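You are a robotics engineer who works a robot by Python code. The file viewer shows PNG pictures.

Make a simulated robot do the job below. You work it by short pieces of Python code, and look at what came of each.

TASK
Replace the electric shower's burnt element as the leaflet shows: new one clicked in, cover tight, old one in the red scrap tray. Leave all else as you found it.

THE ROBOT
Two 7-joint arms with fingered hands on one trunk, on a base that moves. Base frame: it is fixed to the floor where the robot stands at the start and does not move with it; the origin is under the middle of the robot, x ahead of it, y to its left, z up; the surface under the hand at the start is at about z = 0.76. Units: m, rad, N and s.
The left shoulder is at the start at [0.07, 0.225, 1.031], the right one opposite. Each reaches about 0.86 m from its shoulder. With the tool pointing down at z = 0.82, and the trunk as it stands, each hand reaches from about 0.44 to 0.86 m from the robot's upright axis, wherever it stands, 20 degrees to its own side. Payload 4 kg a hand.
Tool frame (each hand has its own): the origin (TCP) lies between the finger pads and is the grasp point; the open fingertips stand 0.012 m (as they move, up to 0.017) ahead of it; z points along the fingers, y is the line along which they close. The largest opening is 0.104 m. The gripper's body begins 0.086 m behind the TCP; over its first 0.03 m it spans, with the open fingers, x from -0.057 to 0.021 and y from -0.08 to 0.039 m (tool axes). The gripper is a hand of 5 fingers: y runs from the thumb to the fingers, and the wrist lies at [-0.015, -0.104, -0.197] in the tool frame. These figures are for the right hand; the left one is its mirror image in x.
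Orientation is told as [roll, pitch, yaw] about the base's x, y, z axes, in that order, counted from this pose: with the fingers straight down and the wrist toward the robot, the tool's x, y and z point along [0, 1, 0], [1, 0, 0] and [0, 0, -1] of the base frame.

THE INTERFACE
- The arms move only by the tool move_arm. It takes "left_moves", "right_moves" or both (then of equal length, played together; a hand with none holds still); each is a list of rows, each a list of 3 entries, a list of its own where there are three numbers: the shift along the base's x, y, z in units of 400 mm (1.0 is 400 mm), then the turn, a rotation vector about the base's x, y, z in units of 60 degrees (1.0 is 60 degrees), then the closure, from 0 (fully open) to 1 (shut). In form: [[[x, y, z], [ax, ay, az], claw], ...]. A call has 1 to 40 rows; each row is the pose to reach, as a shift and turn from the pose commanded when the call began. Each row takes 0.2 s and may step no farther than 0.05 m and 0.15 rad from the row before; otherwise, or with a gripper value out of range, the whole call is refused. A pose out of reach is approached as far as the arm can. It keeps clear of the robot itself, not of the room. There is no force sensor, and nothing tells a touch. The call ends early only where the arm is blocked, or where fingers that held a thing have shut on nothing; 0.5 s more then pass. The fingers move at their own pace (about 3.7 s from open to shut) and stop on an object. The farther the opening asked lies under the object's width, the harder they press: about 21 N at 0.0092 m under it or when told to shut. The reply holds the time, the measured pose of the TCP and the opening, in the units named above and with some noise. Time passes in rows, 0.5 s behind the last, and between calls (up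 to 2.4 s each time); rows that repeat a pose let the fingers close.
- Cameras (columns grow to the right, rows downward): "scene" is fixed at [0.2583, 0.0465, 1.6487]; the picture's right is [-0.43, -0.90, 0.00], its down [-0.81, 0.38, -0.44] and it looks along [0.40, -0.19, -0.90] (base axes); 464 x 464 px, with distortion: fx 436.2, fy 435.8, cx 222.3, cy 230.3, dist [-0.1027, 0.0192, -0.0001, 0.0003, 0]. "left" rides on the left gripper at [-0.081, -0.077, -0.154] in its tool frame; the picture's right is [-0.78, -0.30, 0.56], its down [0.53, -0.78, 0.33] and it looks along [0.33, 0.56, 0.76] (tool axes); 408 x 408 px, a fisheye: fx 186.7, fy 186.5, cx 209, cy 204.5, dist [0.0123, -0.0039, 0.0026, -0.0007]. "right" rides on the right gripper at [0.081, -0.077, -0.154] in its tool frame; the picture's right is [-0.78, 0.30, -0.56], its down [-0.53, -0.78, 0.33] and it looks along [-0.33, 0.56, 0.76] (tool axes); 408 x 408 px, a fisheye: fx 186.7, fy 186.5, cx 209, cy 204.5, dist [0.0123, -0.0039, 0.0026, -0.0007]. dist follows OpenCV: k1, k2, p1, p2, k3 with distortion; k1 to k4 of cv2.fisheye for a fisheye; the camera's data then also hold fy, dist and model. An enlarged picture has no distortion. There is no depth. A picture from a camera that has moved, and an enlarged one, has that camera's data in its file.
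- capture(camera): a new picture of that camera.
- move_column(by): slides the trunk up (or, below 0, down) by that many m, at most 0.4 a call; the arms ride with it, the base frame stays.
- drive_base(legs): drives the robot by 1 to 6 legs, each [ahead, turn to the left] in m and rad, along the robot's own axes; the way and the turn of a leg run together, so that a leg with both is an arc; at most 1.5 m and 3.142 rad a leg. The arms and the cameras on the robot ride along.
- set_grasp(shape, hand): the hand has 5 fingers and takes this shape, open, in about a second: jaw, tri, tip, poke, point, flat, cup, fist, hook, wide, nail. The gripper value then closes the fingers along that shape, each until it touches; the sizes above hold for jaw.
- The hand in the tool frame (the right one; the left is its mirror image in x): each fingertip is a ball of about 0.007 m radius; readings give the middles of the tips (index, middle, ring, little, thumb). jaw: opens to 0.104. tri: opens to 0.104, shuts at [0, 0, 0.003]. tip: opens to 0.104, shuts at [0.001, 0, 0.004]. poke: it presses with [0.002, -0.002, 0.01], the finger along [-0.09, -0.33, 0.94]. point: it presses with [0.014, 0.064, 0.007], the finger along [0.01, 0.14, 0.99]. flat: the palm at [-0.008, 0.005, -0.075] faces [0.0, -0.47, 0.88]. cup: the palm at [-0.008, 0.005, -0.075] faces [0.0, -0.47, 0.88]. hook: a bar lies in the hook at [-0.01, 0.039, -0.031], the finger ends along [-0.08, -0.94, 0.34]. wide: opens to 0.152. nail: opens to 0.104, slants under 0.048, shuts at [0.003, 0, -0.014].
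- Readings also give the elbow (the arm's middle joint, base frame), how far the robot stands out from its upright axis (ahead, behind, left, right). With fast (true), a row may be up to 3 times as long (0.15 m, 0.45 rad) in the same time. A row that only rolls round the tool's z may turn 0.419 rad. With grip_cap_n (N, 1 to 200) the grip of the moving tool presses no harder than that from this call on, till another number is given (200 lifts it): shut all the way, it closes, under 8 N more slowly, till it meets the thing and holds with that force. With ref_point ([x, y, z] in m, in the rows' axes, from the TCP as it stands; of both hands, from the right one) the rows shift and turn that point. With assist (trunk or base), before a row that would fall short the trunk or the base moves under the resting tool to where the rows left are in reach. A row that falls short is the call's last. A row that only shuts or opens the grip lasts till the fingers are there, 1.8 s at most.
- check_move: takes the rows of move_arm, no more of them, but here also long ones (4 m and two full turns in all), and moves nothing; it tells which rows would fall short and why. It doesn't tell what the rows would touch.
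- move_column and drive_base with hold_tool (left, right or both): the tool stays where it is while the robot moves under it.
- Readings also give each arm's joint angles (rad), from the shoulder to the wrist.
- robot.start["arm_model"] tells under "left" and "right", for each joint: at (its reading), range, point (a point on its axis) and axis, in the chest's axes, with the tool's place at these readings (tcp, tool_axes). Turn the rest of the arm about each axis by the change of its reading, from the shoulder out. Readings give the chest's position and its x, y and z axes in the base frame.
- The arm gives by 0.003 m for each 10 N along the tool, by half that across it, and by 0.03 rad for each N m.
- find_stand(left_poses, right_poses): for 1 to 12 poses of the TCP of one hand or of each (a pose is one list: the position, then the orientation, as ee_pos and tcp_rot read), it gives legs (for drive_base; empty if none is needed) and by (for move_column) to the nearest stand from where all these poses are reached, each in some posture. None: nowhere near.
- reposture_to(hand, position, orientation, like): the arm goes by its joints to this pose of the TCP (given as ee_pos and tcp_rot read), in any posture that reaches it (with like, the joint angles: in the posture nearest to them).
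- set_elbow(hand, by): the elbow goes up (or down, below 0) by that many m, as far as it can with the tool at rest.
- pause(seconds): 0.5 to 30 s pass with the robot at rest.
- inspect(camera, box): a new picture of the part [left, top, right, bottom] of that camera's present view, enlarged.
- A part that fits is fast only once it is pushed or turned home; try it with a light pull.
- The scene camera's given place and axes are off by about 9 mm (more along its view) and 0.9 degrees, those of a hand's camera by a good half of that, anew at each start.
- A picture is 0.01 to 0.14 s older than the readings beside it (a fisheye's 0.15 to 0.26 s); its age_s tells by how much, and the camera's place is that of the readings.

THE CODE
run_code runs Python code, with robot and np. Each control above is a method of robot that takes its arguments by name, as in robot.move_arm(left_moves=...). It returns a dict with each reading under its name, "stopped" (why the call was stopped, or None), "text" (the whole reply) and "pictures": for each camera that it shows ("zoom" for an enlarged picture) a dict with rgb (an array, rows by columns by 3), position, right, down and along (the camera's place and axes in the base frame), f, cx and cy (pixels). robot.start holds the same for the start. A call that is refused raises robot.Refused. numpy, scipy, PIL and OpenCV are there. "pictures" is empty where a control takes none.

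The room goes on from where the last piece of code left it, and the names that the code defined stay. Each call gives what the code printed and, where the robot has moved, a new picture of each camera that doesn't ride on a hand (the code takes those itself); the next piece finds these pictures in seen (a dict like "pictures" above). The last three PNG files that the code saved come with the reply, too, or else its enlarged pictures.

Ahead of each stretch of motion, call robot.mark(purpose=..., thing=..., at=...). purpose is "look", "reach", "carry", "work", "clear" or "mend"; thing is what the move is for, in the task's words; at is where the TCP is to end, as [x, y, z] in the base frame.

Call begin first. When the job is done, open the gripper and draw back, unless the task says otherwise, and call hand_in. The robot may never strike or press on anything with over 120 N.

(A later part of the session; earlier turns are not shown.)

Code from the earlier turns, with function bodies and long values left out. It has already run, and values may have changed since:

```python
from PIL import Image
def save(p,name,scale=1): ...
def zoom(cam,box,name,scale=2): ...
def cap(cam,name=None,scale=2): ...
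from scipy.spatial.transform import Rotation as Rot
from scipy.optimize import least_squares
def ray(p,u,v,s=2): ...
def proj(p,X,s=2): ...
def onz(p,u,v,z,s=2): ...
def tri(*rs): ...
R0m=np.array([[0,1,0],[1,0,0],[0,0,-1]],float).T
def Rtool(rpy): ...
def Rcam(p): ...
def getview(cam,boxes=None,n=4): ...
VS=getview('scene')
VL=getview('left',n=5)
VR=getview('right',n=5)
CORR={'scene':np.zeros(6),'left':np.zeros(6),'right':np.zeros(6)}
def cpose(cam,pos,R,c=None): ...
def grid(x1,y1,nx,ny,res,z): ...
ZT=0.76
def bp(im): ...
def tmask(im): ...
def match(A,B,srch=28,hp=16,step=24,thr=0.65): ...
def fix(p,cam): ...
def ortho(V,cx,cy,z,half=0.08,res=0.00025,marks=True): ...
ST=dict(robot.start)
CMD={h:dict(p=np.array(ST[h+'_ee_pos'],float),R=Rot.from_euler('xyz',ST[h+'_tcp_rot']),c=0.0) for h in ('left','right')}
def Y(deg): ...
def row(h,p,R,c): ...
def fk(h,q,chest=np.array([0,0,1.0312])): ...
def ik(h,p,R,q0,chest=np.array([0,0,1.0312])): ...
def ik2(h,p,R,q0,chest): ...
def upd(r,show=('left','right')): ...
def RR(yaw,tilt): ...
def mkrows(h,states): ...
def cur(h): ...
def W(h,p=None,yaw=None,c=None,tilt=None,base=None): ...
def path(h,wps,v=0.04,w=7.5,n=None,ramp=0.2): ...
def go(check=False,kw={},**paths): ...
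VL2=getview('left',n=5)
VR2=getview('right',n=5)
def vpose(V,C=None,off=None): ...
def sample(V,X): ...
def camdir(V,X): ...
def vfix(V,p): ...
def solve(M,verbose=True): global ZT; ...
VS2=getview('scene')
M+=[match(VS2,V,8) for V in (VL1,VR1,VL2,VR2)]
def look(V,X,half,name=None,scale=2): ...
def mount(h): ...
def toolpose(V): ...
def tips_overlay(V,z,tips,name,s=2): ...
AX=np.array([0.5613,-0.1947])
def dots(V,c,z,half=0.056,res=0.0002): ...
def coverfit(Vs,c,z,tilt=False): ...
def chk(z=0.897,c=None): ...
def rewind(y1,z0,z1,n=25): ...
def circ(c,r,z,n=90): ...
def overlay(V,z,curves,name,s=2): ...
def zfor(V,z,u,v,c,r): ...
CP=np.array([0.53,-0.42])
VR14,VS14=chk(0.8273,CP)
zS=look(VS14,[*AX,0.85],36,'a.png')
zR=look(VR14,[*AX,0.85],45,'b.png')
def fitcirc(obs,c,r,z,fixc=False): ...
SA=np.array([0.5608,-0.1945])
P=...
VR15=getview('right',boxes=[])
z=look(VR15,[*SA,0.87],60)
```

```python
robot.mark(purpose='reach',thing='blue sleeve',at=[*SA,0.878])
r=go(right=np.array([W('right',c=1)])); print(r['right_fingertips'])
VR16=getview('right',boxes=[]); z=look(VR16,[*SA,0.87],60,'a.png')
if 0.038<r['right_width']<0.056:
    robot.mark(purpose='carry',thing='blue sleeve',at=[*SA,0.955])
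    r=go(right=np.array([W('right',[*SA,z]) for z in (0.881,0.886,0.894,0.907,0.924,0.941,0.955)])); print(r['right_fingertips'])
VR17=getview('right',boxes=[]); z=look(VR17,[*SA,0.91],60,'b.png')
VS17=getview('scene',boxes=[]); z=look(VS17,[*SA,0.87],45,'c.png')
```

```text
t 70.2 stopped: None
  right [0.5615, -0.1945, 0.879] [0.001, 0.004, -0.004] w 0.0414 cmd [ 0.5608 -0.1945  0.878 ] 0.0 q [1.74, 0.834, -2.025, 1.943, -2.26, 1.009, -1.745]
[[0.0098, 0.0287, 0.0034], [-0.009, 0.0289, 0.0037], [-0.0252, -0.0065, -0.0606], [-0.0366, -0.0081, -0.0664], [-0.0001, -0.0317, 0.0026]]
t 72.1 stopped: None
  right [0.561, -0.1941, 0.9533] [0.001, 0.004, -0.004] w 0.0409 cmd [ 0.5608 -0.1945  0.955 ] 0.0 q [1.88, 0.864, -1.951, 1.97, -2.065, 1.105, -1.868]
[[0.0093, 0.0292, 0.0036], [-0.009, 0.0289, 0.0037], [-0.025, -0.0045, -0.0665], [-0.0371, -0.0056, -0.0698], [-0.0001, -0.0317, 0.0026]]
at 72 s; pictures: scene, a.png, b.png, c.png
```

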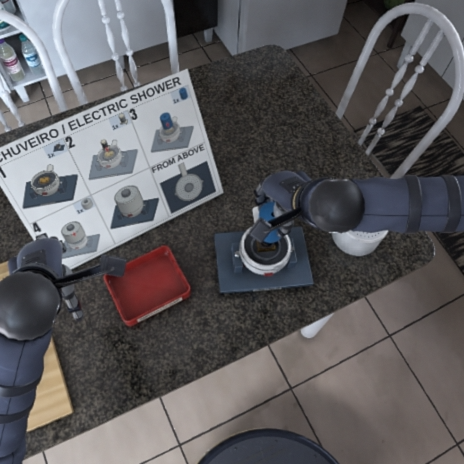

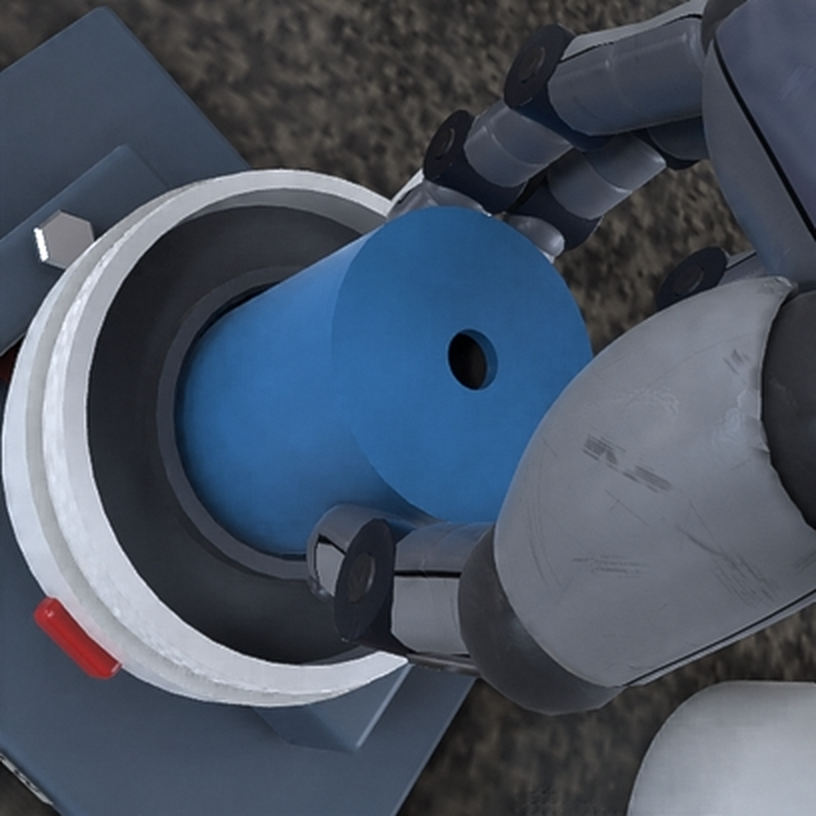

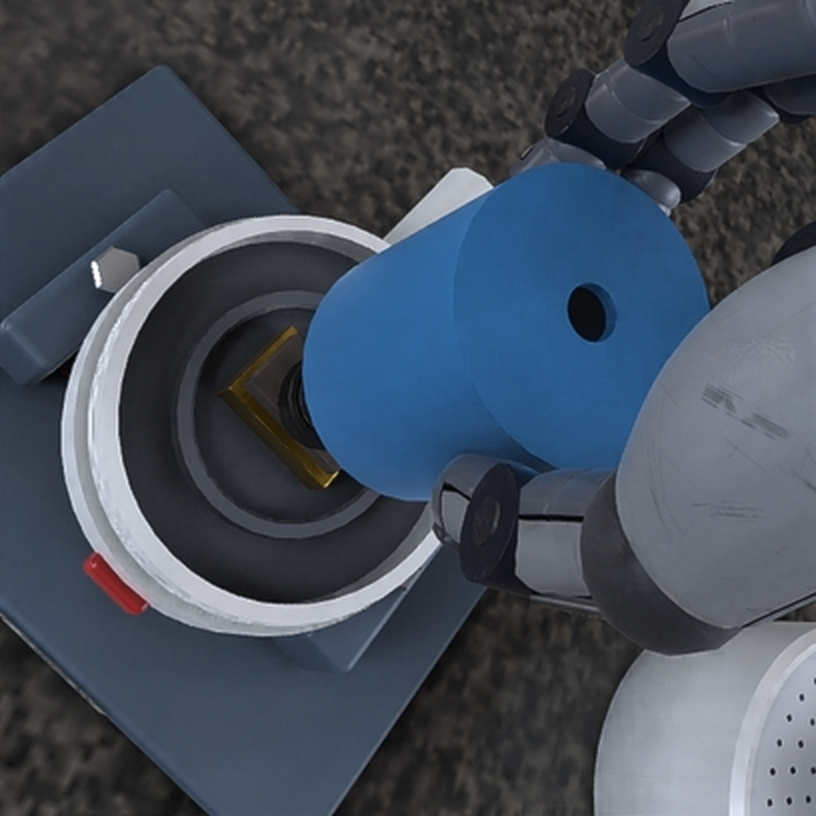

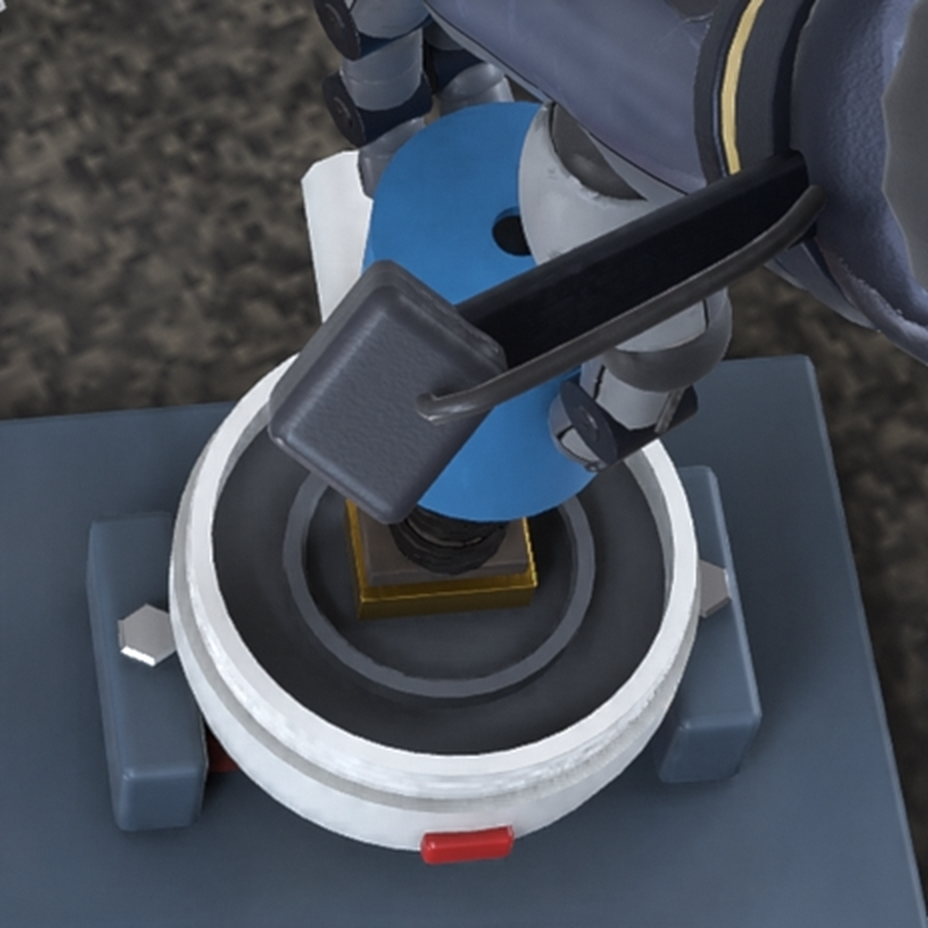

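```python
robot.mark(purpose='reach',thing='burnt element',at=[*SA,0.915])
upd(robot.set_grasp(shape='tri',hand='left'),('left',))
PL=path('left',[W('left',[0.562,-0.15,0.94],-16,0.5),W('left',[*SA,0.915],-18.5,0.5)],n=15,ramp=0.3)
PR=path('right',[W('right',[0.635,-0.41,0.95],22)],n=10,ramp=0.3); PR=np.vstack([PR]+[PR[-1]]*5)
go(check=True,left=PL,right=PR)
print(np.linalg.norm(np.diff(PL[:,:3],axis=0),axis=1).max())
r=go(left=PL,right=PR); print(r['left_fingertips'])
VL18=getview('left',n=5); VR18=getview('right',n=5); VS18=getview('scene',boxes=[])
zL=look(VL18,[*SA,0.86],34,'a.png'); zR=look(VR18,[*SA,0.86],30,'b.png'); zS=look(VS18,[*SA,0.86],36,'c.png')
```

```text
t 73.0 stopped: None
  left [0.5706, 0.1695, 0.9995] [0.001, 0.002, 0.0] w 0.1021 cmd [0.57 0.17 1.  ] 0.0 q [0.93, 0.45, -0.536, 1.918, 0.559, -1.897, 0.66]
right hand would fall short: row 8, 9, 10, 11, 12, 13, 14, 15 (row 8: joint 7 at its end (1 is at the shoulder); short by 0.019 m and 0.035 rad; another posture of the arm reaches the last pose; with assist the robot looks for a place from which the rows are in reach)
left fingertips at the last pose, as now bent (base frame): [[0.614, -0.221, 0.912], [0.62, -0.205, 0.911], [0.563, -0.169, 0.967], [0.564, -0.158, 0.97], [0.505, -0.176, 0.913]]
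right fingertips at the last pose, as now bent (base frame): [[0.659, -0.391, 0.946], [0.665, -0.407, 0.946], [0.641, -0.435, 1.016], [0.643, -0.447, 1.02], [0.606, -0.422, 0.947]]
0.03283414042348398
t 75.1 stopped: None
  left [0.563, -0.037, 0.9727] [0.0, 0.002, -0.176] w 0.0593 cmd [ 0.5608 -0.1945  0.915 ] -18.5 q [1.182, 0.166, -1.044, 1.682, 0.614, -1.712, 0.963]
  right [0.6198, -0.3638, 0.9491] [-0.002, -0.005, 0.302] w 0.0409 cmd [ 0.635 -0.41   0.95 ] 22.0 q [1.745, 1.114, -1.826, 1.531, -1.576, 0.829, -3.002]
[[-0.0085, 0.0377, 0.0035], [0.01, 0.0362, 0.0041], [0.0259, -0.008, -0.0552], [0.0357, -0.0079, -0.063], [-0.0003, -0.0356, 0.0035]]
at 75 s; pictures: scene, a.png, b.png, c.png
```

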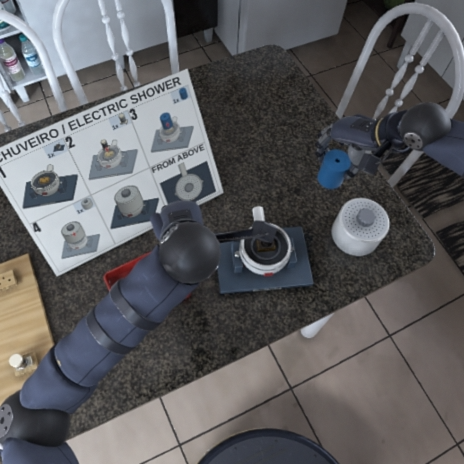

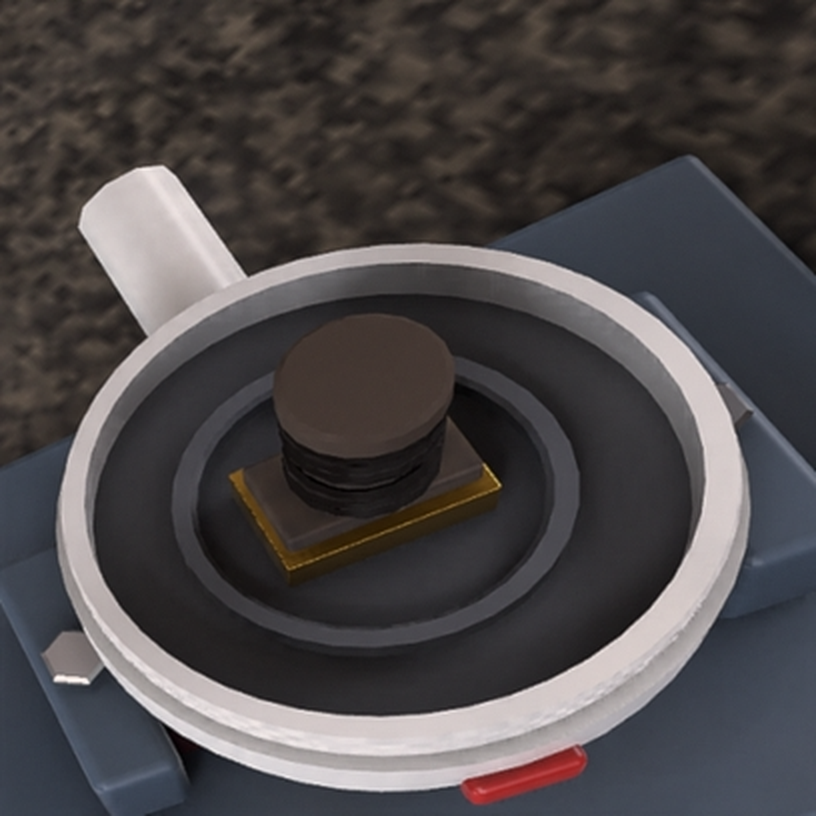

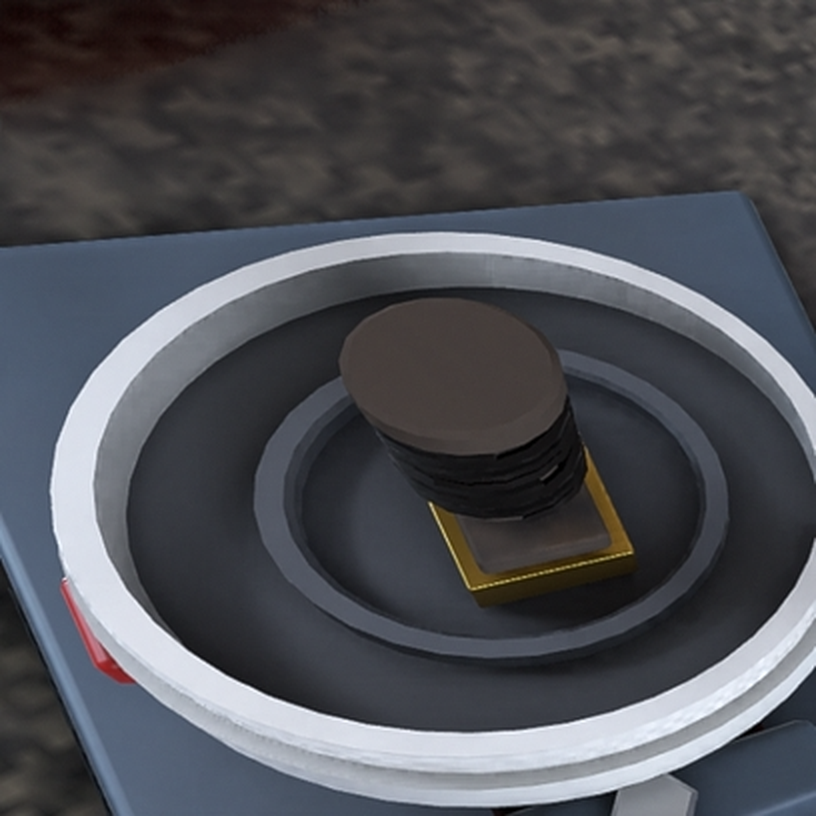

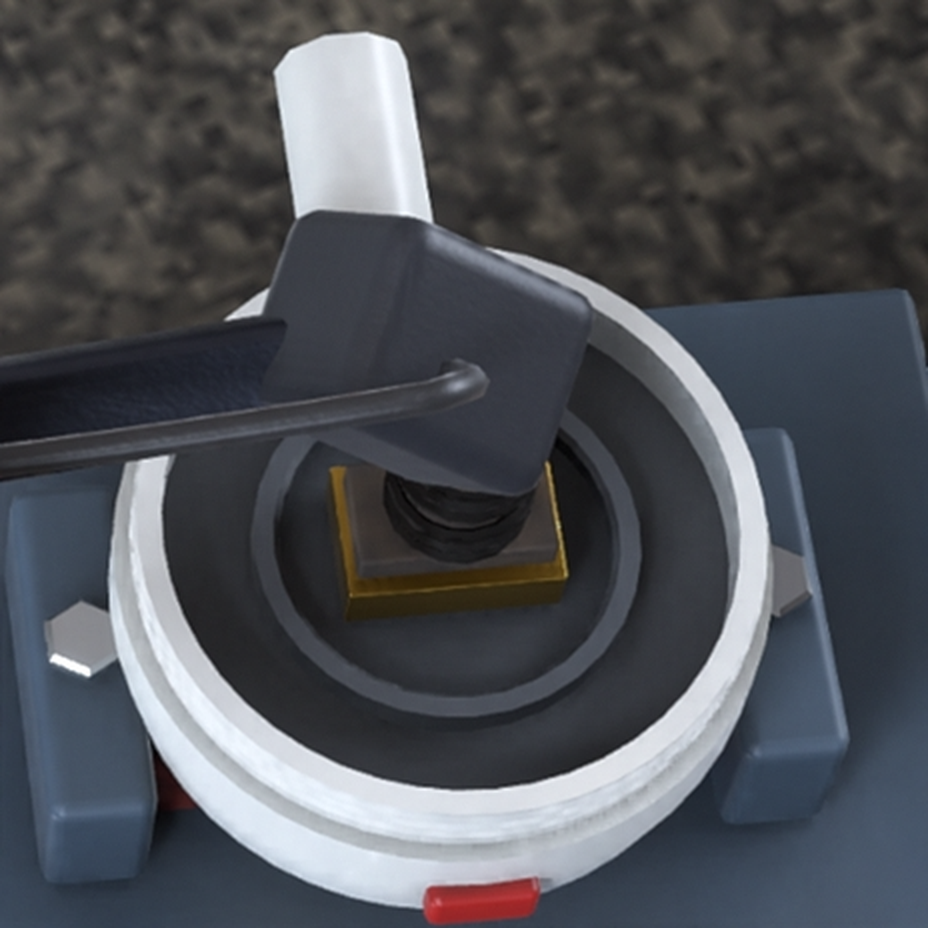

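```python
print(r['text']); print(PL[7],PR[6],PR[7])
z0=[[[0,0,0],[0,0,0],1.0]]
print(robot.check_move(left_moves=[[[0,0,0],[0,0,0],0.42]],right_moves=z0)['text'])
for h in ('left','right'): print(np.array(ST[h+'_ee_pos'])+np.array(ST[h+'_fingertips'])@Rtool(ST[h+'_tcp_rot']).T)
def setcmd(h,s): CMD[h].update(p=np.array(s[:3]).copy(),yaw=s[3],c=s[4],tilt=np.r_[s[5:7],0],R=RR(s[3],np.r_[s[5:7],0]))
setcmd('left',PL[7]); setcmd('right',np.array([0.6198,-0.3638,0.9491,17.3,1,-0.002,-0.005]))
M+=[match(VS2,VL18,8),match(VS,VR18,8)]; print([len(m['XA']) for m in M]); solve(M)
qL,qR,qS=vfix(VL18,zL),vfix(VR18,zR),vfix(VS18,zS)
print('NL',tri(ray(qL,290,571),ray(qS,349,595)))
print('NR',tri(ray(qL,500,486),ray(qS,567,577),ray(qR,473,588)))
print('FL',tri(ray(qL,230,475),ray(qS,331,468)))
print('top',tri(ray(qL,364,376),ray(qR,452,364)))
```

```text
t: 75.1
left_ee_pos: [0.563, -0.037, 0.9727]
left_tcp_rot: [0.0, 0.002, -0.176]
left_width: 0.0593
left_shape: tri
left_fingertips: [[-0.0085, 0.0377, 0.0035], [0.01, 0.0362, 0.0041], [0.0259, -0.008, -0.0552], [0.0357, -0.0079, -0.063], [-0.0003, -0.0356, 0.0035]]
left_joint angles: [1.182, 0.166, -1.044, 1.682, 0.614, -1.712, 0.963]
left_elbow: [0.3773, 0.2623, 1.0368]
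right_ee_pos: [0.6198, -0.3638, 0.9491]
right_tcp_rot: [-0.002, -0.005, 0.302]
right_width: 0.0409
right_shape: tri
right_fingertips: [[0.0093, 0.0292, 0.0036], [-0.009, 0.0289, 0.0037], [-0.025, -0.0045, -0.0665], [-0.0371, -0.0056, -0.0698], [-0.0001, -0.0317, 0.0026]]
right_joint angles: [1.745, 1.114, -1.826, 1.531, -1.576, 0.829, -3.002]
right_elbow: [0.2301, -0.5127, 1.1759]
right hand out of reach, approached as far as the arm can: row 8 (row 8: joint 7 at its end (1 is at the shoulder); short by 0.02 m and 0.035 rad)
left joints allow a turn about the tool's z of: [2.443, -1.92]
right joints allow a turn about the tool's z of: [2.793, 0.0]
trunk travel left (down, up): [-0.646, 0.294]
robot x, y, heading: [-0.0016, 0.0024, -0.002]
stands out: [0.686, 0.27, 0.33, 0.58]
chest position: [0.0008, 0.0003, 1.1513]
chest axes: [[1.0, 0.0, -0.0001], [0.0, 1.0, -0.0001], [0.0001, 0.0001, 1.0]]
[  0.5649  -0.037    0.9731 -10.0502   0.4248   0.       0.    ] [ 0.6167 -0.3568  0.9512 16.5696  1.      0.      0.    ] [ 0.6259 -0.3836  0.9506 19.308   1.      0.      0.    ]
every row is in reach
left fingertips at the last pose, as now bent (base frame): [[0.601, -0.052, 0.969], [0.602, -0.034, 0.969], [0.563, -0.011, 1.028], [0.564, 0.0, 1.035], [0.53, -0.031, 0.97]]
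right fingertips at the last pose, as now bent (base frame): [[0.645, -0.348, 0.947], [0.65, -0.365, 0.947], [0.623, -0.39, 1.017], [0.625, -0.402, 1.021], [0.59, -0.374, 0.948]]
[[ 0.5986 -0.052   0.9691]
 [ 0.6004 -0.0335  0.9685]
 [ 0.5598 -0.0101  1.0279]
 [ 0.5616 -0.0005  1.0357]
 [ 0.5279 -0.0311  0.9693]]
[[ 0.6449 -0.3462  0.9456]
 [ 0.6501 -0.3638  0.9456]
 [ 0.6226 -0.389   1.0156]
 [ 0.6251 -0.4009  1.0189]
 [ 0.5896 -0.3733  0.9463]]
[187, 275, 132, 207, 245, 189, 221, 248, 181]
{'scene': array([-0.0065,  0.0076,  0.0049,  0.0194,  0.005 , -0.0258]), 'left': array([ 0.0003,  0.0026, -0.0037,  0.0016, -0.0066, -0.0016]), 'right': array([-0.0002,  0.001 , -0.0011, -0.0065, -0.0054, -0.0064])} 0.7545048986698915
[0.0009 0.0011 0.0022 0.0002 0.0011 0.0021 0.0013 0.001  0.0016 0.0014 0.0008 0.0018 0.0012 0.0008 0.0016 0.0014 0.0008 0.0018 0.0022]
[0.053, 0.066, 0.09, 0.055, 0.083, 0.049, 0.059, 0.079, 0.066]
[[ 0.4991 -0.0436 -0.1966 -1.4158  0.6445 -1.4955]
 [ 0.5409  0.2196 -0.1437 -0.9094 -1.4694  0.0609]
 [-0.8622 -1.1525  0.5579 -2.0582  0.3302 -1.4704]
 [-0.1562  0.3165 -0.3343 -1.494   0.5442  1.9936]
 [ 0.2979  0.624   0.17    5.186  -3.5969  2.6487]
 [-0.2339 -1.7355  0.0036  0.9433  1.2706 -0.7878]]
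NL (array([ 0.5552, -0.172 ,  0.8389]), [0.0, 0.0])
NR (array([ 0.5462, -0.2064,  0.8339]), [0.0002, 0.0003, 0.0001])
FL (array([ 0.5787, -0.1808,  0.833 ]), [0.0001, 0.0001])
top (array([ 0.5609, -0.193 ,  0.879 ]), [0.0, 0.0])
at 75 s; pictures: scene
```

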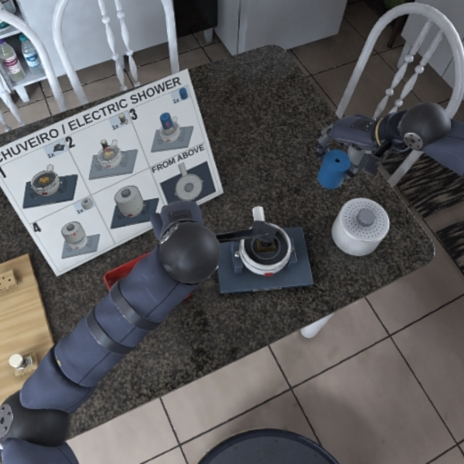

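```python
setcmd('right',np.array([0.620,-0.365,0.9505,17.3,1,-0.001,-0.003]))
def solve(M,verbose=True):
    global ZT
    cams=['scene','left','right']; Vs=[]
    for m in M:
        for V in (m['A'],m['B']):
            if V['cam']!='scene' and not any(V is U for U in Vs): Vs.append(V)
    idx={id(V):i for i,V in enumerate(Vs)}
    def hit(V,d,C,z,O):
        pos,R=vpose(V,C,O[idx[id(V)]] if id(V) in idx else np.zeros(6)); D=d@R.T; return pos+D*((z-pos[2])/D[:,2])[:,None]
    def f(x,parts=False):
        C={c:x[6*i:6*i+6] for i,c in enumerate(cams)}; z=x[18]; O=x[19:].reshape(-1,6)
        r=[((hit(m['A'],m['da'],C,z,O)-hit(m['B'],m['db'],C,z,O))[:,:2]/0.0002).ravel() for m in M]
        if parts: return r
        r=[np.sign(q)*np.sqrt(2*np.log1p(q*q/2)) for q in r]
        r+= [C['scene'][:3]/np.array([.005,.005,.009]),C['scene'][3:]/0.015,C['left'][:3]/.003,C['left'][3:]/.006,C['right'][:3]/.003,C['right'][3:]/.006,[(z-0.76)/0.005],(O[:,:3]/0.001).ravel(),(O[:,3:]/0.003).ravel()]
        return np.concatenate(r)
    s=least_squares(f,np.concatenate([CORR[c] for c in cams]+[[ZT]]+[V.get('off',np.zeros(6)) for V in Vs]),x_scale=0.001)
    for i,c in enumerate(cams): CORR[c]=s.x[6*i:6*i+6]
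    ZT=s.x[18]
    for i,V in enumerate(Vs): V['off']=s.x[19+6*i:25+6*i]
    print(CORR,ZT); print([float(round(np.median(np.abs(q))*0.2,3)) for q in f(s.x,True)]); print(s.x[19:].reshape(-1,6)*1000)
solve(M)
def locate(V,refs=None):
    refs=refs or [VS,VS2]
    ms=[m for m in (match(A,V,8,step=20) for A in refs) if m is not None]
    XA=np.vstack([m['XA'] for m in ms]); db=np.vstack([m['db'] for m in ms])
    def f(o):
        pos,R=vpose(V,None,o); D=db@R.T; X=pos+D*((ZT-pos[2])/D[:,2])[:,None]; q=(X-XA)[:,:2].ravel()/0.0002
        return np.r_[np.sign(q)*np.sqrt(2*np.log1p(q*q/2)),o[:3]/0.0015,o[3:]/0.005]
    s=least_squares(f,np.zeros(6),x_scale=0.001); V['off']=s.x
    print('locate',V['cam'],len(XA),s.x*1000,round(np.median(np.abs(s.fun))*0.2,3),'tool',toolpose(V)[0],np.degrees(Rot.from_matrix(toolpose(V)[1]@R0m.T).as_euler('xyz')).round(2))
_go=go
def go(check=False,kw={},**paths):
    args={h+'_moves':mkrows(h,S) for h,S in paths.items()}
    t=robot.check_move(**args)['text']
    if check: print(t); return
    if 'would fall short' in t: raise RuntimeError(t)
    return _go(kw=kw,**paths)
coverfit([VS,VR,VR2],AX,0.897)
qL,qR,qS=vfix(VL18,zL),vfix(VR18,zR),vfix(VS18,zS)
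NR,e_=tri(ray(qL,500,486),ray(qS,567,577),ray(qR,473,588)); print('NR',NR,e_)
zz=NR[2]
cs=[onz(qL,290,571,zz),NR,onz(qR,634,553,zz),onz(qL,230,475,zz)]; print(np.array(cs),np.mean(cs,0))
print(np.degrees(np.arctan2(*(cs[0]-cs[1])[1::-1]))-90,np.degrees(np.arctan2(*(cs[3]-cs[2])[1::-1]))-90,np.linalg.norm(cs[0]-cs[1]),np.linalg.norm(cs[2]-cs[1]))
print('top',tri(ray(qL,364,376),ray(qR,452,364)))
fitcirc([(VL18,zL,[(274,392),(455,370),(365,314)]),(VR18,zR,[(340,365),(440,297),(566,385)])],AX,0.012,0.878)
```

```text
{'scene': array([-0.0043,  0.0069,  0.0118,  0.0196,  0.0055, -0.0246]), 'left': array([ 0.0025,  0.001 , -0.0048,  0.0021, -0.0057, -0.0006]), 'right': array([-0.0008,  0.0006, -0.0013, -0.007 , -0.0047, -0.0052])} 0.7592743838137208
[0.036, 0.058, 0.077, 0.046, 0.08, 0.044, 0.06, 0.05, 0.055]
[[-0.2243  0.5892  0.4445 -2.4525  1.7164  0.334 ]
 [ 0.2402  1.3842  0.5998 -0.9899 -0.3668 -1.2691]
 [ 0.3712  0.1854 -0.6747 -1.8762  0.9821 -1.5128]
 [ 0.8047  0.4135 -1.5512 -1.153  -1.1314  0.1169]
 [-0.5348 -2.0721  0.3895 -2.5294  0.6923 -1.4825]
 [ 0.2332  0.2425  0.3228 -2.1186  0.6879  2.1861]
 [ 0.1183  0.9734  0.074   6.8203 -5.7879  2.9447]
 [-0.9202 -1.8866  0.6879  0.939   1.9211 -0.647 ]]
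cover [ 0.5602 -0.1939  0.8994] ang 0.3 tilt deg [-0.    0.56] res 0.175 [77, 73, 68]
NR [ 0.545  -0.2072  0.8378] [0.0, 0.0002, 0.0002]
[[ 0.5552 -0.1744  0.8378]
 [ 0.545  -0.2072  0.8378]
 [ 0.566  -0.2144  0.8378]
 [ 0.5768 -0.1817  0.8378]] [ 0.5607 -0.1944  0.8378]
-17.39078120068504 -18.238573619915158 0.03433939655123521 0.02220111007650255
top (array([ 0.5595, -0.1941,  0.8824]), [0.0002, 0.0002])
[ 0.56   -0.1941  0.012   0.8807] 0.26
at 75 s; pictures: none, as the robot has not moved
```

```python
dz=0.7553-ZT
for cam,V in (('scene',VS),('left',VL),('right',VR)): CORR[cam][:3]+=V['R'].T@np.array([0,0,dz])
ZT=0.7553; print(CORR)
coverfit([VS,VR,VR2],AX,0.897)
SA=np.array([0.5606,-0.1943])
robot.mark(purpose='reach',thing='burnt element',at=[*SA,0.905])
PL=path('left',[W('left',[0.561,-0.18,0.93],-17.5,0.5),W('left',[*SA,0.905],-18.3,0.5)],v=0.03,ramp=0.4)
r=go(left=PL); print(r['left_fingertips'],r['right_ee_pos'],r['right_tcp_rot'])
VL19=getview('left',n=5); VR19=getview('right',n=5); VS19=getview('scene',boxes=[])
locate(VL19); locate(VR19)
zL=look(VL19,[*SA,0.87],45,'a.png'); zR=look(VR19,[*SA,0.875],34,'b.png'); zS=look(VS19,[*SA,0.86],36,'c.png')
```

```text
{'scene': array([-0.0043,  0.0086,  0.0154,  0.0196,  0.0055, -0.0246]), 'left': array([ 0.0047,  0.0024, -0.0018,  0.0021, -0.0057, -0.0006]), 'right': array([-0.003 ,  0.0019,  0.0018, -0.007 , -0.0047, -0.0052])}
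cover [ 0.5602 -0.1939  0.8954] ang 0.3 tilt deg [-0.    0.56] res 0.174 [78, 73, 68]
t 77.3 stopped: None
  left [0.5606, -0.1945, 0.905] [0.001, 0.001, -0.319] w 0.0524 cmd [ 0.5606 -0.1943  0.905 ] -18.3 q [1.382, -0.164, -1.485, 1.223, 0.785, -1.309, 1.119]
[[-0.008, 0.0332, 0.0039], [0.0088, 0.0336, 0.0037], [0.0259, -0.008, -0.0552], [0.0357, -0.0079, -0.063], [-0.0001, -0.0354, 0.0028]] [0.6199, -0.364, 0.9491] [-0.002, -0.005, 0.3]
locate left 656 [ 1.0446 -0.2512  1.3852 -1.7798  0.9464  0.4562] 0.06 tool [ 0.5609 -0.1944  0.9053] [  0.11   0.27 -18.24]
locate right 424 [-1.2546 -0.1477  1.3271 -1.236   0.2799 -1.2163] 0.055 tool [ 0.6191 -0.3638  0.9518] [-0.18 -0.29 17.07]
at 77 s; pictures: scene, a.png, b.png, c.png
```

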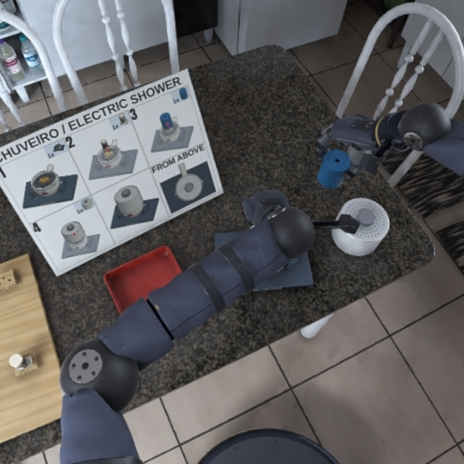

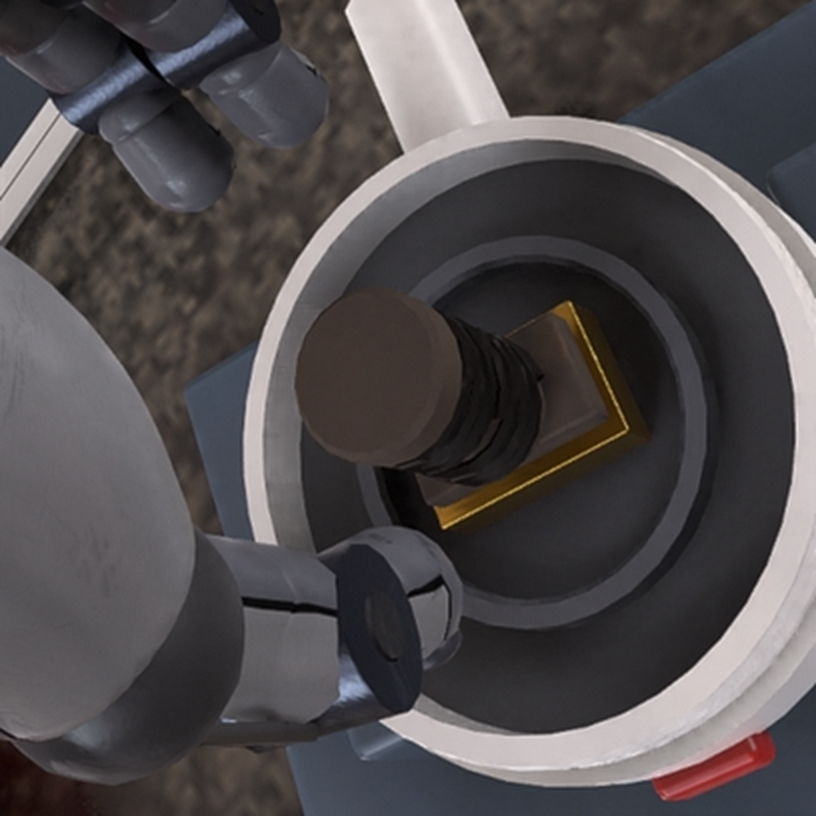

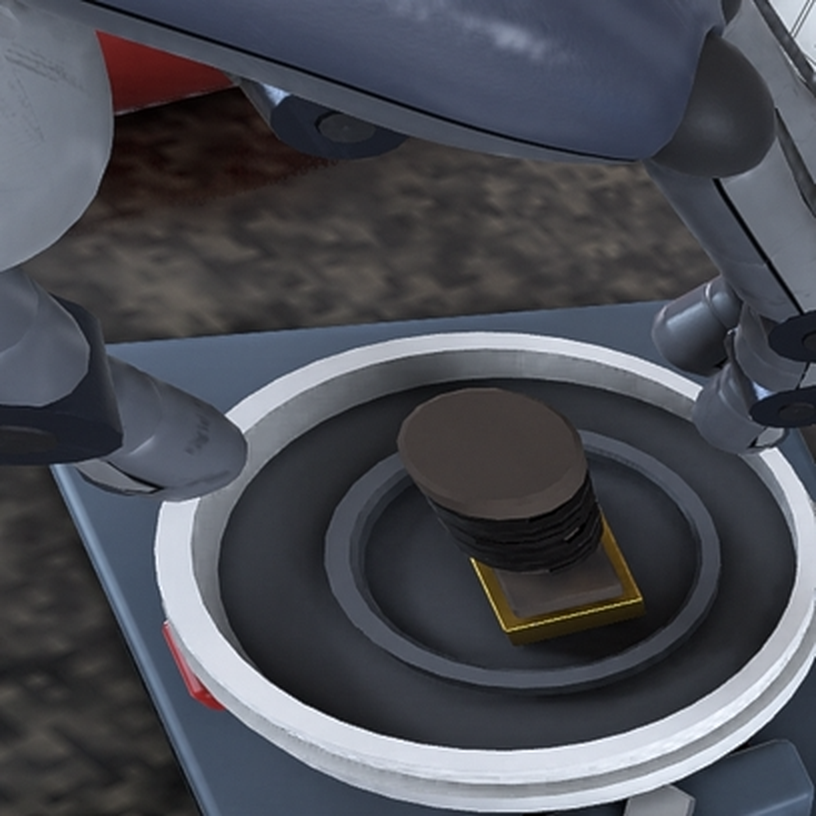

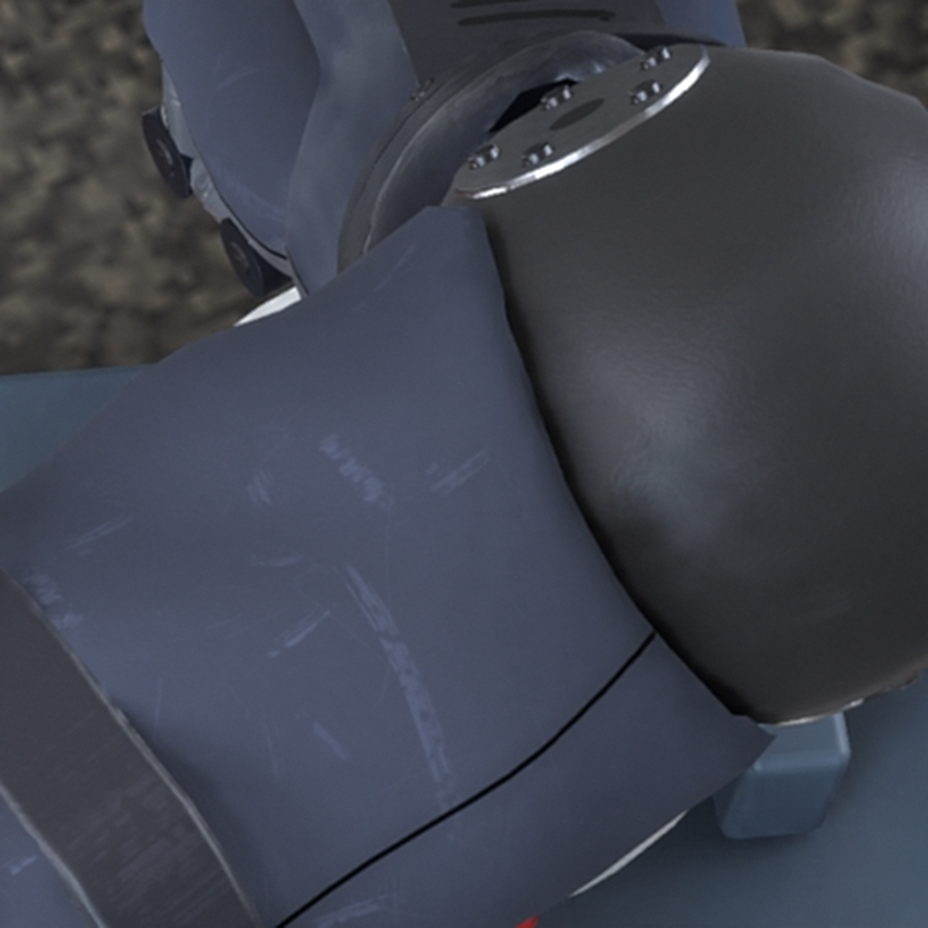

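```python
qL,qR=vfix(VL19,zL),vfix(VR19,zR)
pt,Rt=toolpose(VL19)
for n,a,b in (('top',(372,375),(490,446)),('NR',(629,429),(508,632)),('FR',(570,302),(643,598)),('index',(283,102),(733,415)),('middle',(187,166),(688,337)),('thumb',(398,590),(203,452))):
    X,e_=tri(ray(qL,*a),ray(qR,*b)); print(n,X,e_,'tool',Rt.T@(X-pt))
print(onz(qL,443,528,0.8345))
```

```text
top [ 0.5594 -0.1937  0.8767] [0.0003, 0.0003] tool [ 0.0001 -0.0015  0.0286]
NR [ 0.5451 -0.207   0.8327] [0.0001, 0.0001] tool [-0.017  -0.0107  0.0726]
FR [ 0.5666 -0.2136  0.8321] [0.0001, 0.0001] tool [-0.0166  0.0118  0.0731]
index [ 0.588  -0.2138  0.8945] [0.0001, 0.0001] tool [-0.01    0.0319  0.0106]
middle [ 0.5917 -0.1982  0.8964] [0.0003, 0.0003] tool [0.006  0.0305 0.0087]
thumb [ 0.5306 -0.1835  0.8876] [0.0005, 0.0005] tool [ 0.0008 -0.0321  0.0178]
[ 0.5553 -0.1745  0.8345]
at 77 s; pictures: none, as the robot has not moved
```

```python
EA=np.array([0.5605,-0.1938])
robot.mark(purpose='reach',thing='burnt element',at=[*EA,0.870])
P=path('left',[W('left',[*EA,0.870],c=0.56)],v=0.014); r=go(left=np.vstack([P,W('left',c=1,base=P[-1])])); print(r['left_fingertips'])
def two(X,hl=45,hr=34,names=('a.png','b.png'),full=False):
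    a=getview('left',**(dict(n=5) if full else dict(boxes=[]))); b=getview('right',**(dict(n=5) if full else dict(boxes=[])))
    if full: locate(a); locate(b)
    return a,look(a,X,hl,names[0]),b,look(b,X,hr,names[1])
VL20,zL20,VR20,zR20=two([*EA,0.86],names=(None,'c.png'))
if 0.01<r['left_width']<0.028:
    robot.mark(purpose='work',thing='burnt element',at=[*EA,0.895])
    r=go(left=np.array([W('left',[*EA,z]) for z in (0.872,0.875,0.878,0.881,0.885,0.89,0.895)])); print(r['left_fingertips'])
VL21,zL21,VR21,zR21=two([*EA,0.865])
```

```text
t 80.3 stopped: None
  left [0.5606, -0.1936, 0.8705] [0.003, 0.003, -0.318] w 0.0154 cmd [ 0.5605 -0.1938  0.87  ] -18.3 q [1.325, -0.166, -1.518, 1.203, 0.735, -1.265, 1.134]
[[-0.0098, 0.0122, 0.0039], [0.0102, 0.0142, 0.0029], [0.0255, -0.0071, -0.0609], [0.0355, -0.007, -0.0668], [0.0006, -0.0156, 0.0022]]
t 82.2 stopped: None
  left [0.5622, -0.1936, 0.895] [0.002, 0.003, -0.32] w 0.0143 cmd [ 0.5605 -0.1938  0.895 ] -18.3 q [1.358, -0.162, -1.484, 1.222, 0.761, -1.304, 1.117]
[[-0.0098, 0.0122, 0.0039], [0.0083, 0.0151, 0.0043], [0.025, -0.0047, -0.0647], [0.0368, -0.005, -0.07], [0.0006, -0.0156, 0.0022]]
at 82 s; pictures: scene, c.png, a.png, b.png
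```

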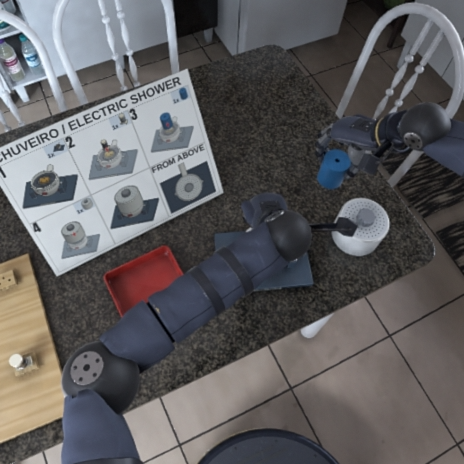

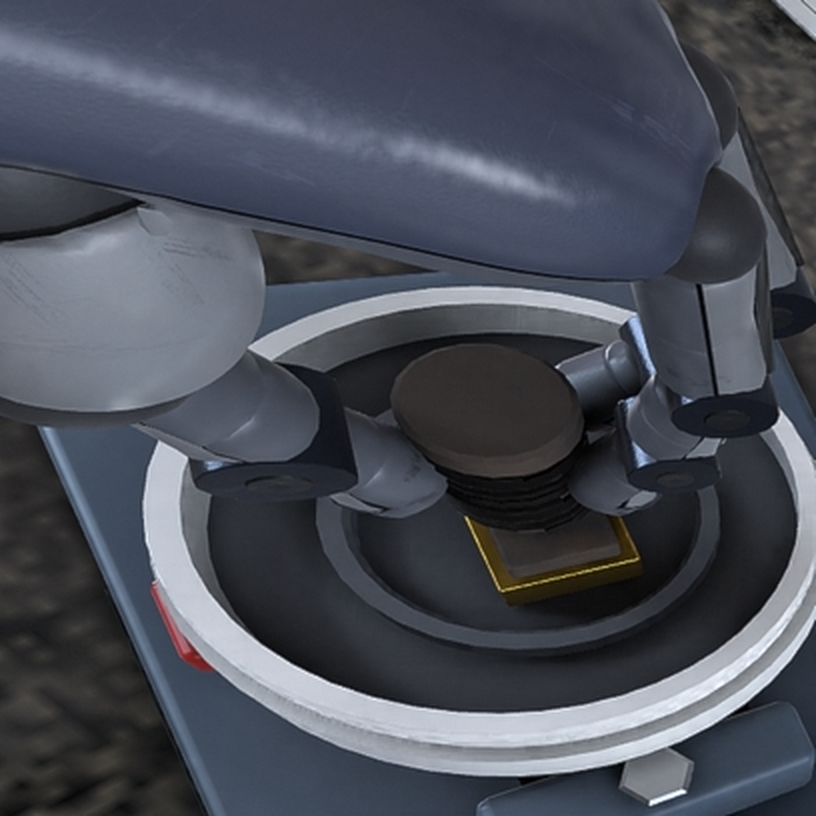

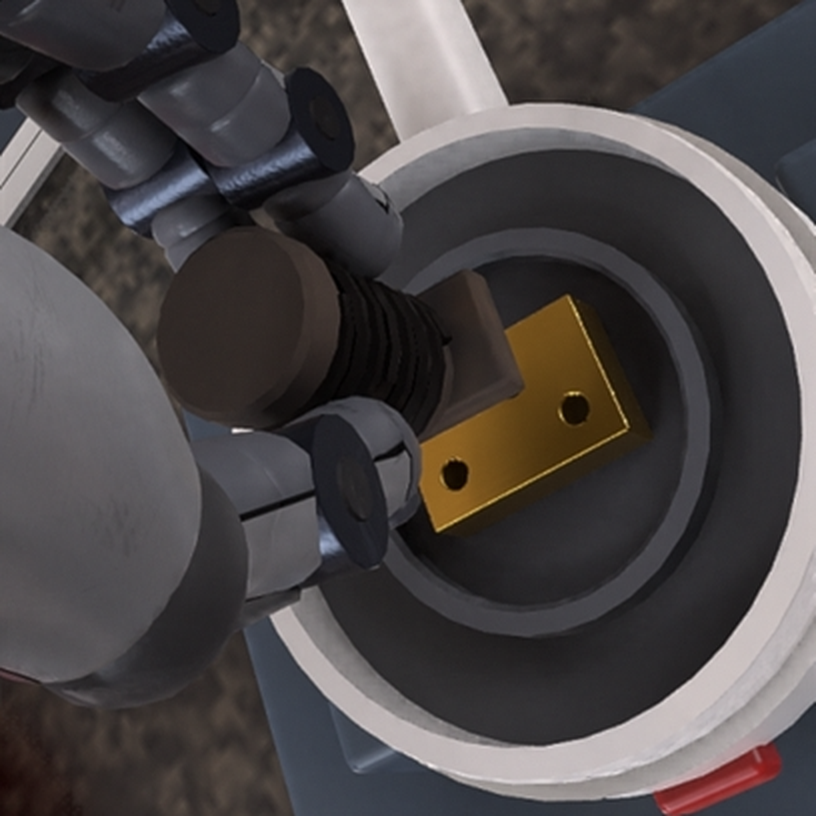

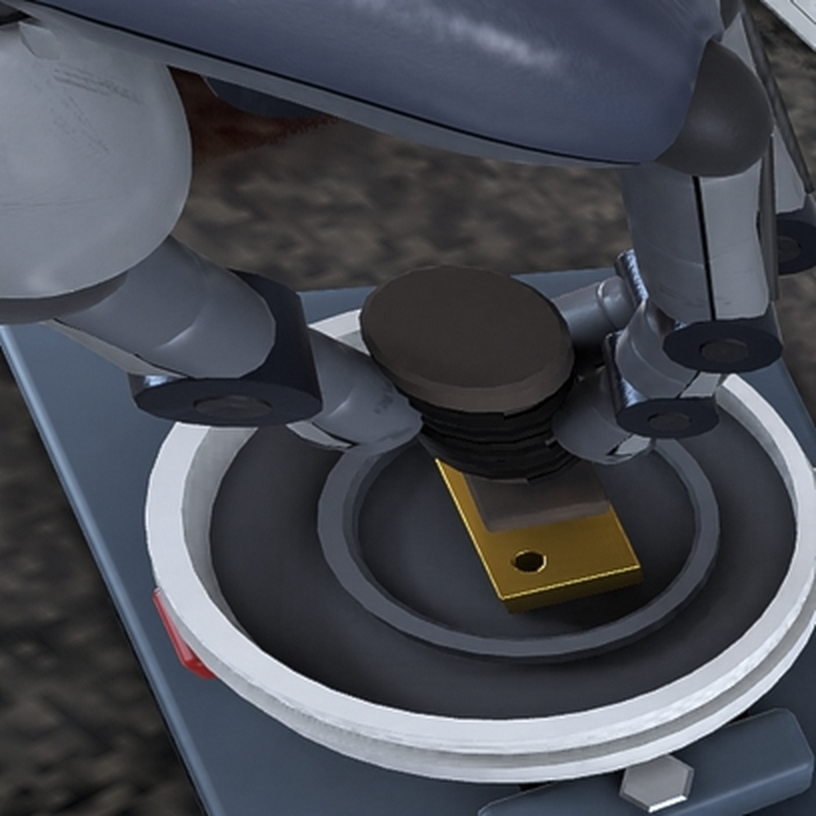

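```python
Image.fromarray(np.hstack([ortho(V,0.605,0.06,0.79,0.1,0.0004) for V in (VS2,VL2,VR2)])).save('a.png')
Image.fromarray(np.hstack([ortho(V,0.605,0.06,0.758,0.1,0.0004) for V in (VS2,VL2,VR2)])).save('b.png')
Image.fromarray(np.vstack([np.hstack([ortho(V,0.543,0.334,z,0.04,0.0002) for V in (VS,VL,VL2)]) for z in (0.8235,0.7795)])).save('c.png')
```

```text
at 82 s; pictures: a.png, b.png, c.png
```

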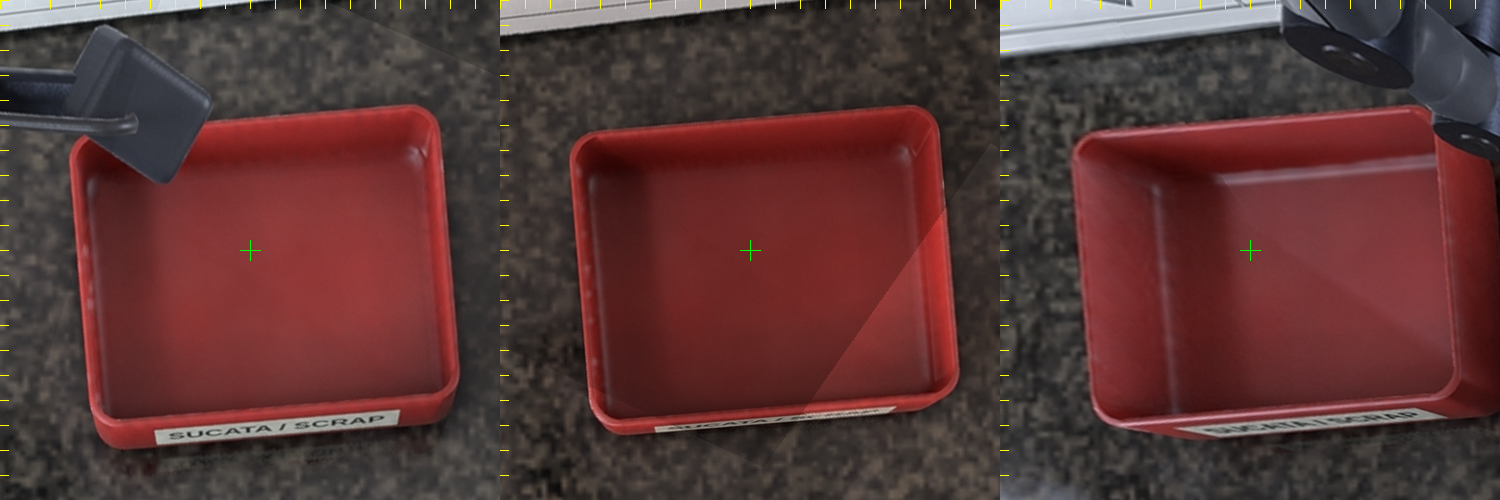

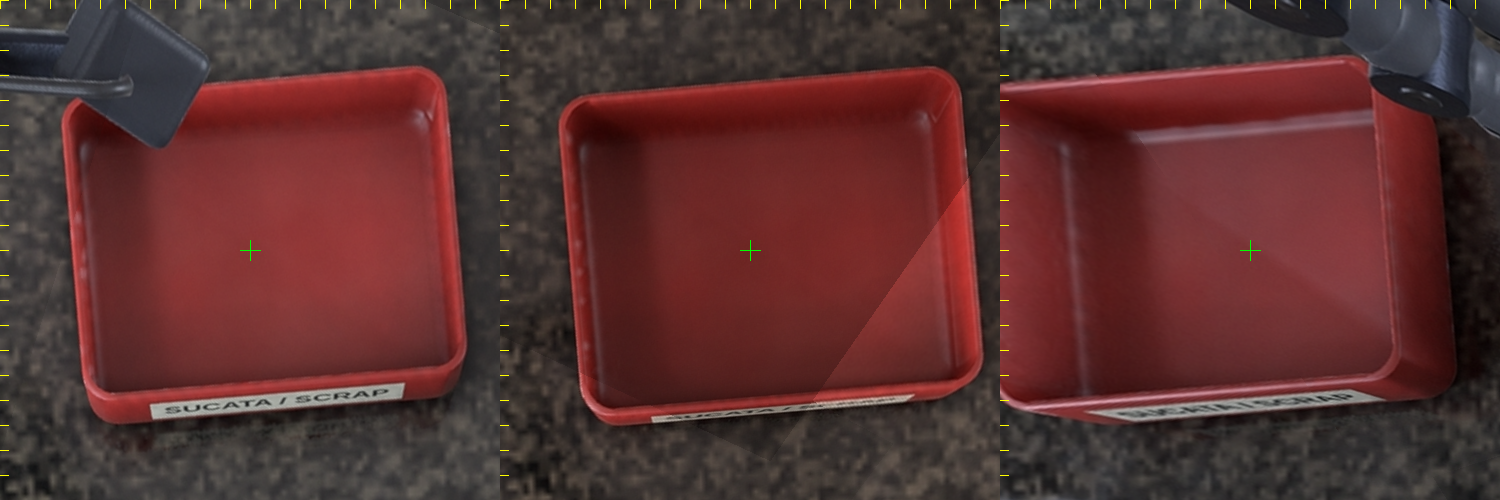

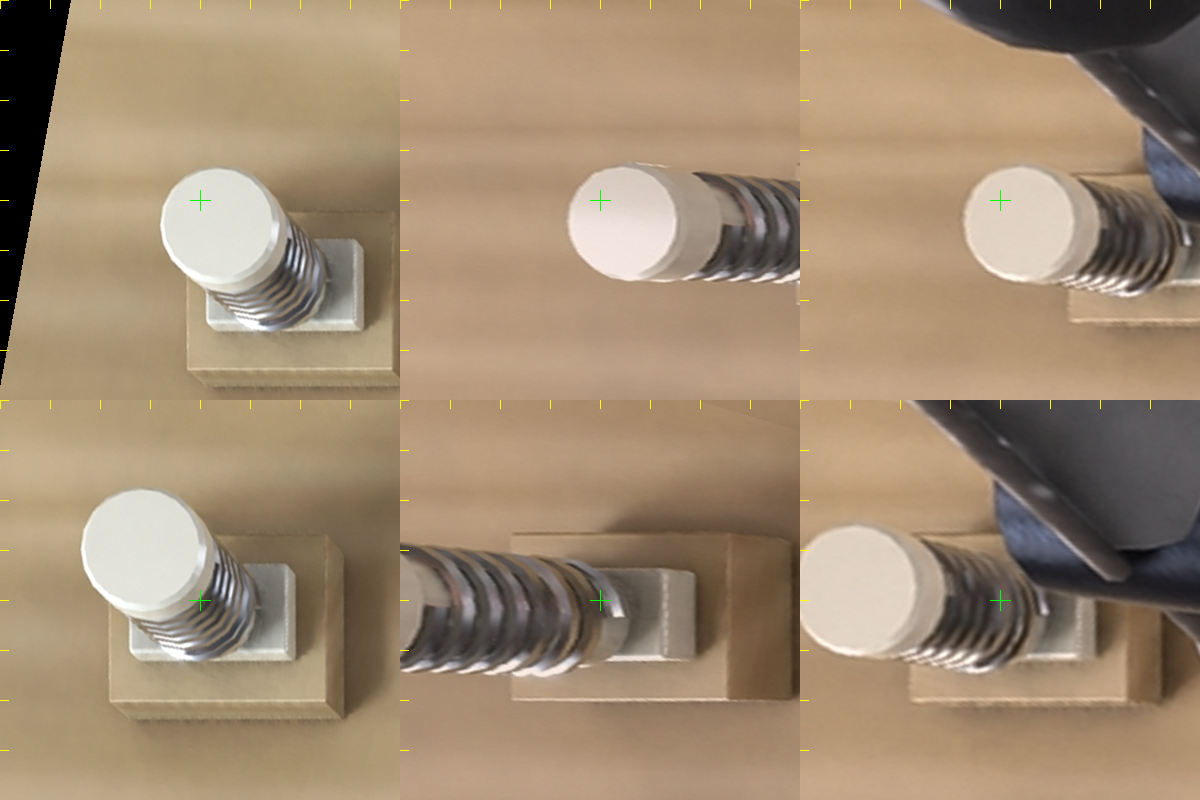

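```python
TR=np.array([0.5995,0.0545])
robot.mark(purpose='carry',thing='burnt element',at=[*TR,0.806])
P=path('left',[W('left',[0.563,-0.17,0.92],-17),W('left',[0.585,-0.04,0.915],-7),W('left',[0.599,0.047,0.865],0),W('left',[*TR,0.812],0)],v=0.033,ramp=0.3)
r=go(left=P)
VL22,zL22,VR22,zR22=two([*TR,0.785],45,14,full=True)
VS22=getview('scene',boxes=[]); zS22=look(VS22,[*SA,0.833],20,'c.png'); zR22s=look(VR22,[*SA,0.833],17)
```

```text
t 85.1 stopped: None
  left [0.5999, 0.0543, 0.8112] [-0.001, 0.005, -0.006] w 0.0145 cmd [0.5995 0.0545 0.812 ] 0.0 q [1.237, 0.435, -1.555, 1.599, 0.642, -1.243, 1.316]
locate left 404 [-0.5128  1.7107  5.7131 -2.6976  4.8643  0.3247] 0.07 tool [0.5981 0.0538 0.8148] [-0.15  0.54 -0.33]
locate right 474 [-1.3048 -0.1158  1.1548 -1.0198  0.3429 -1.1897] 0.06 tool [ 0.6191 -0.3638  0.9516] [-0.17 -0.28 17.06]
at 85 s; pictures: scene, a.png, b.png, c.png
```

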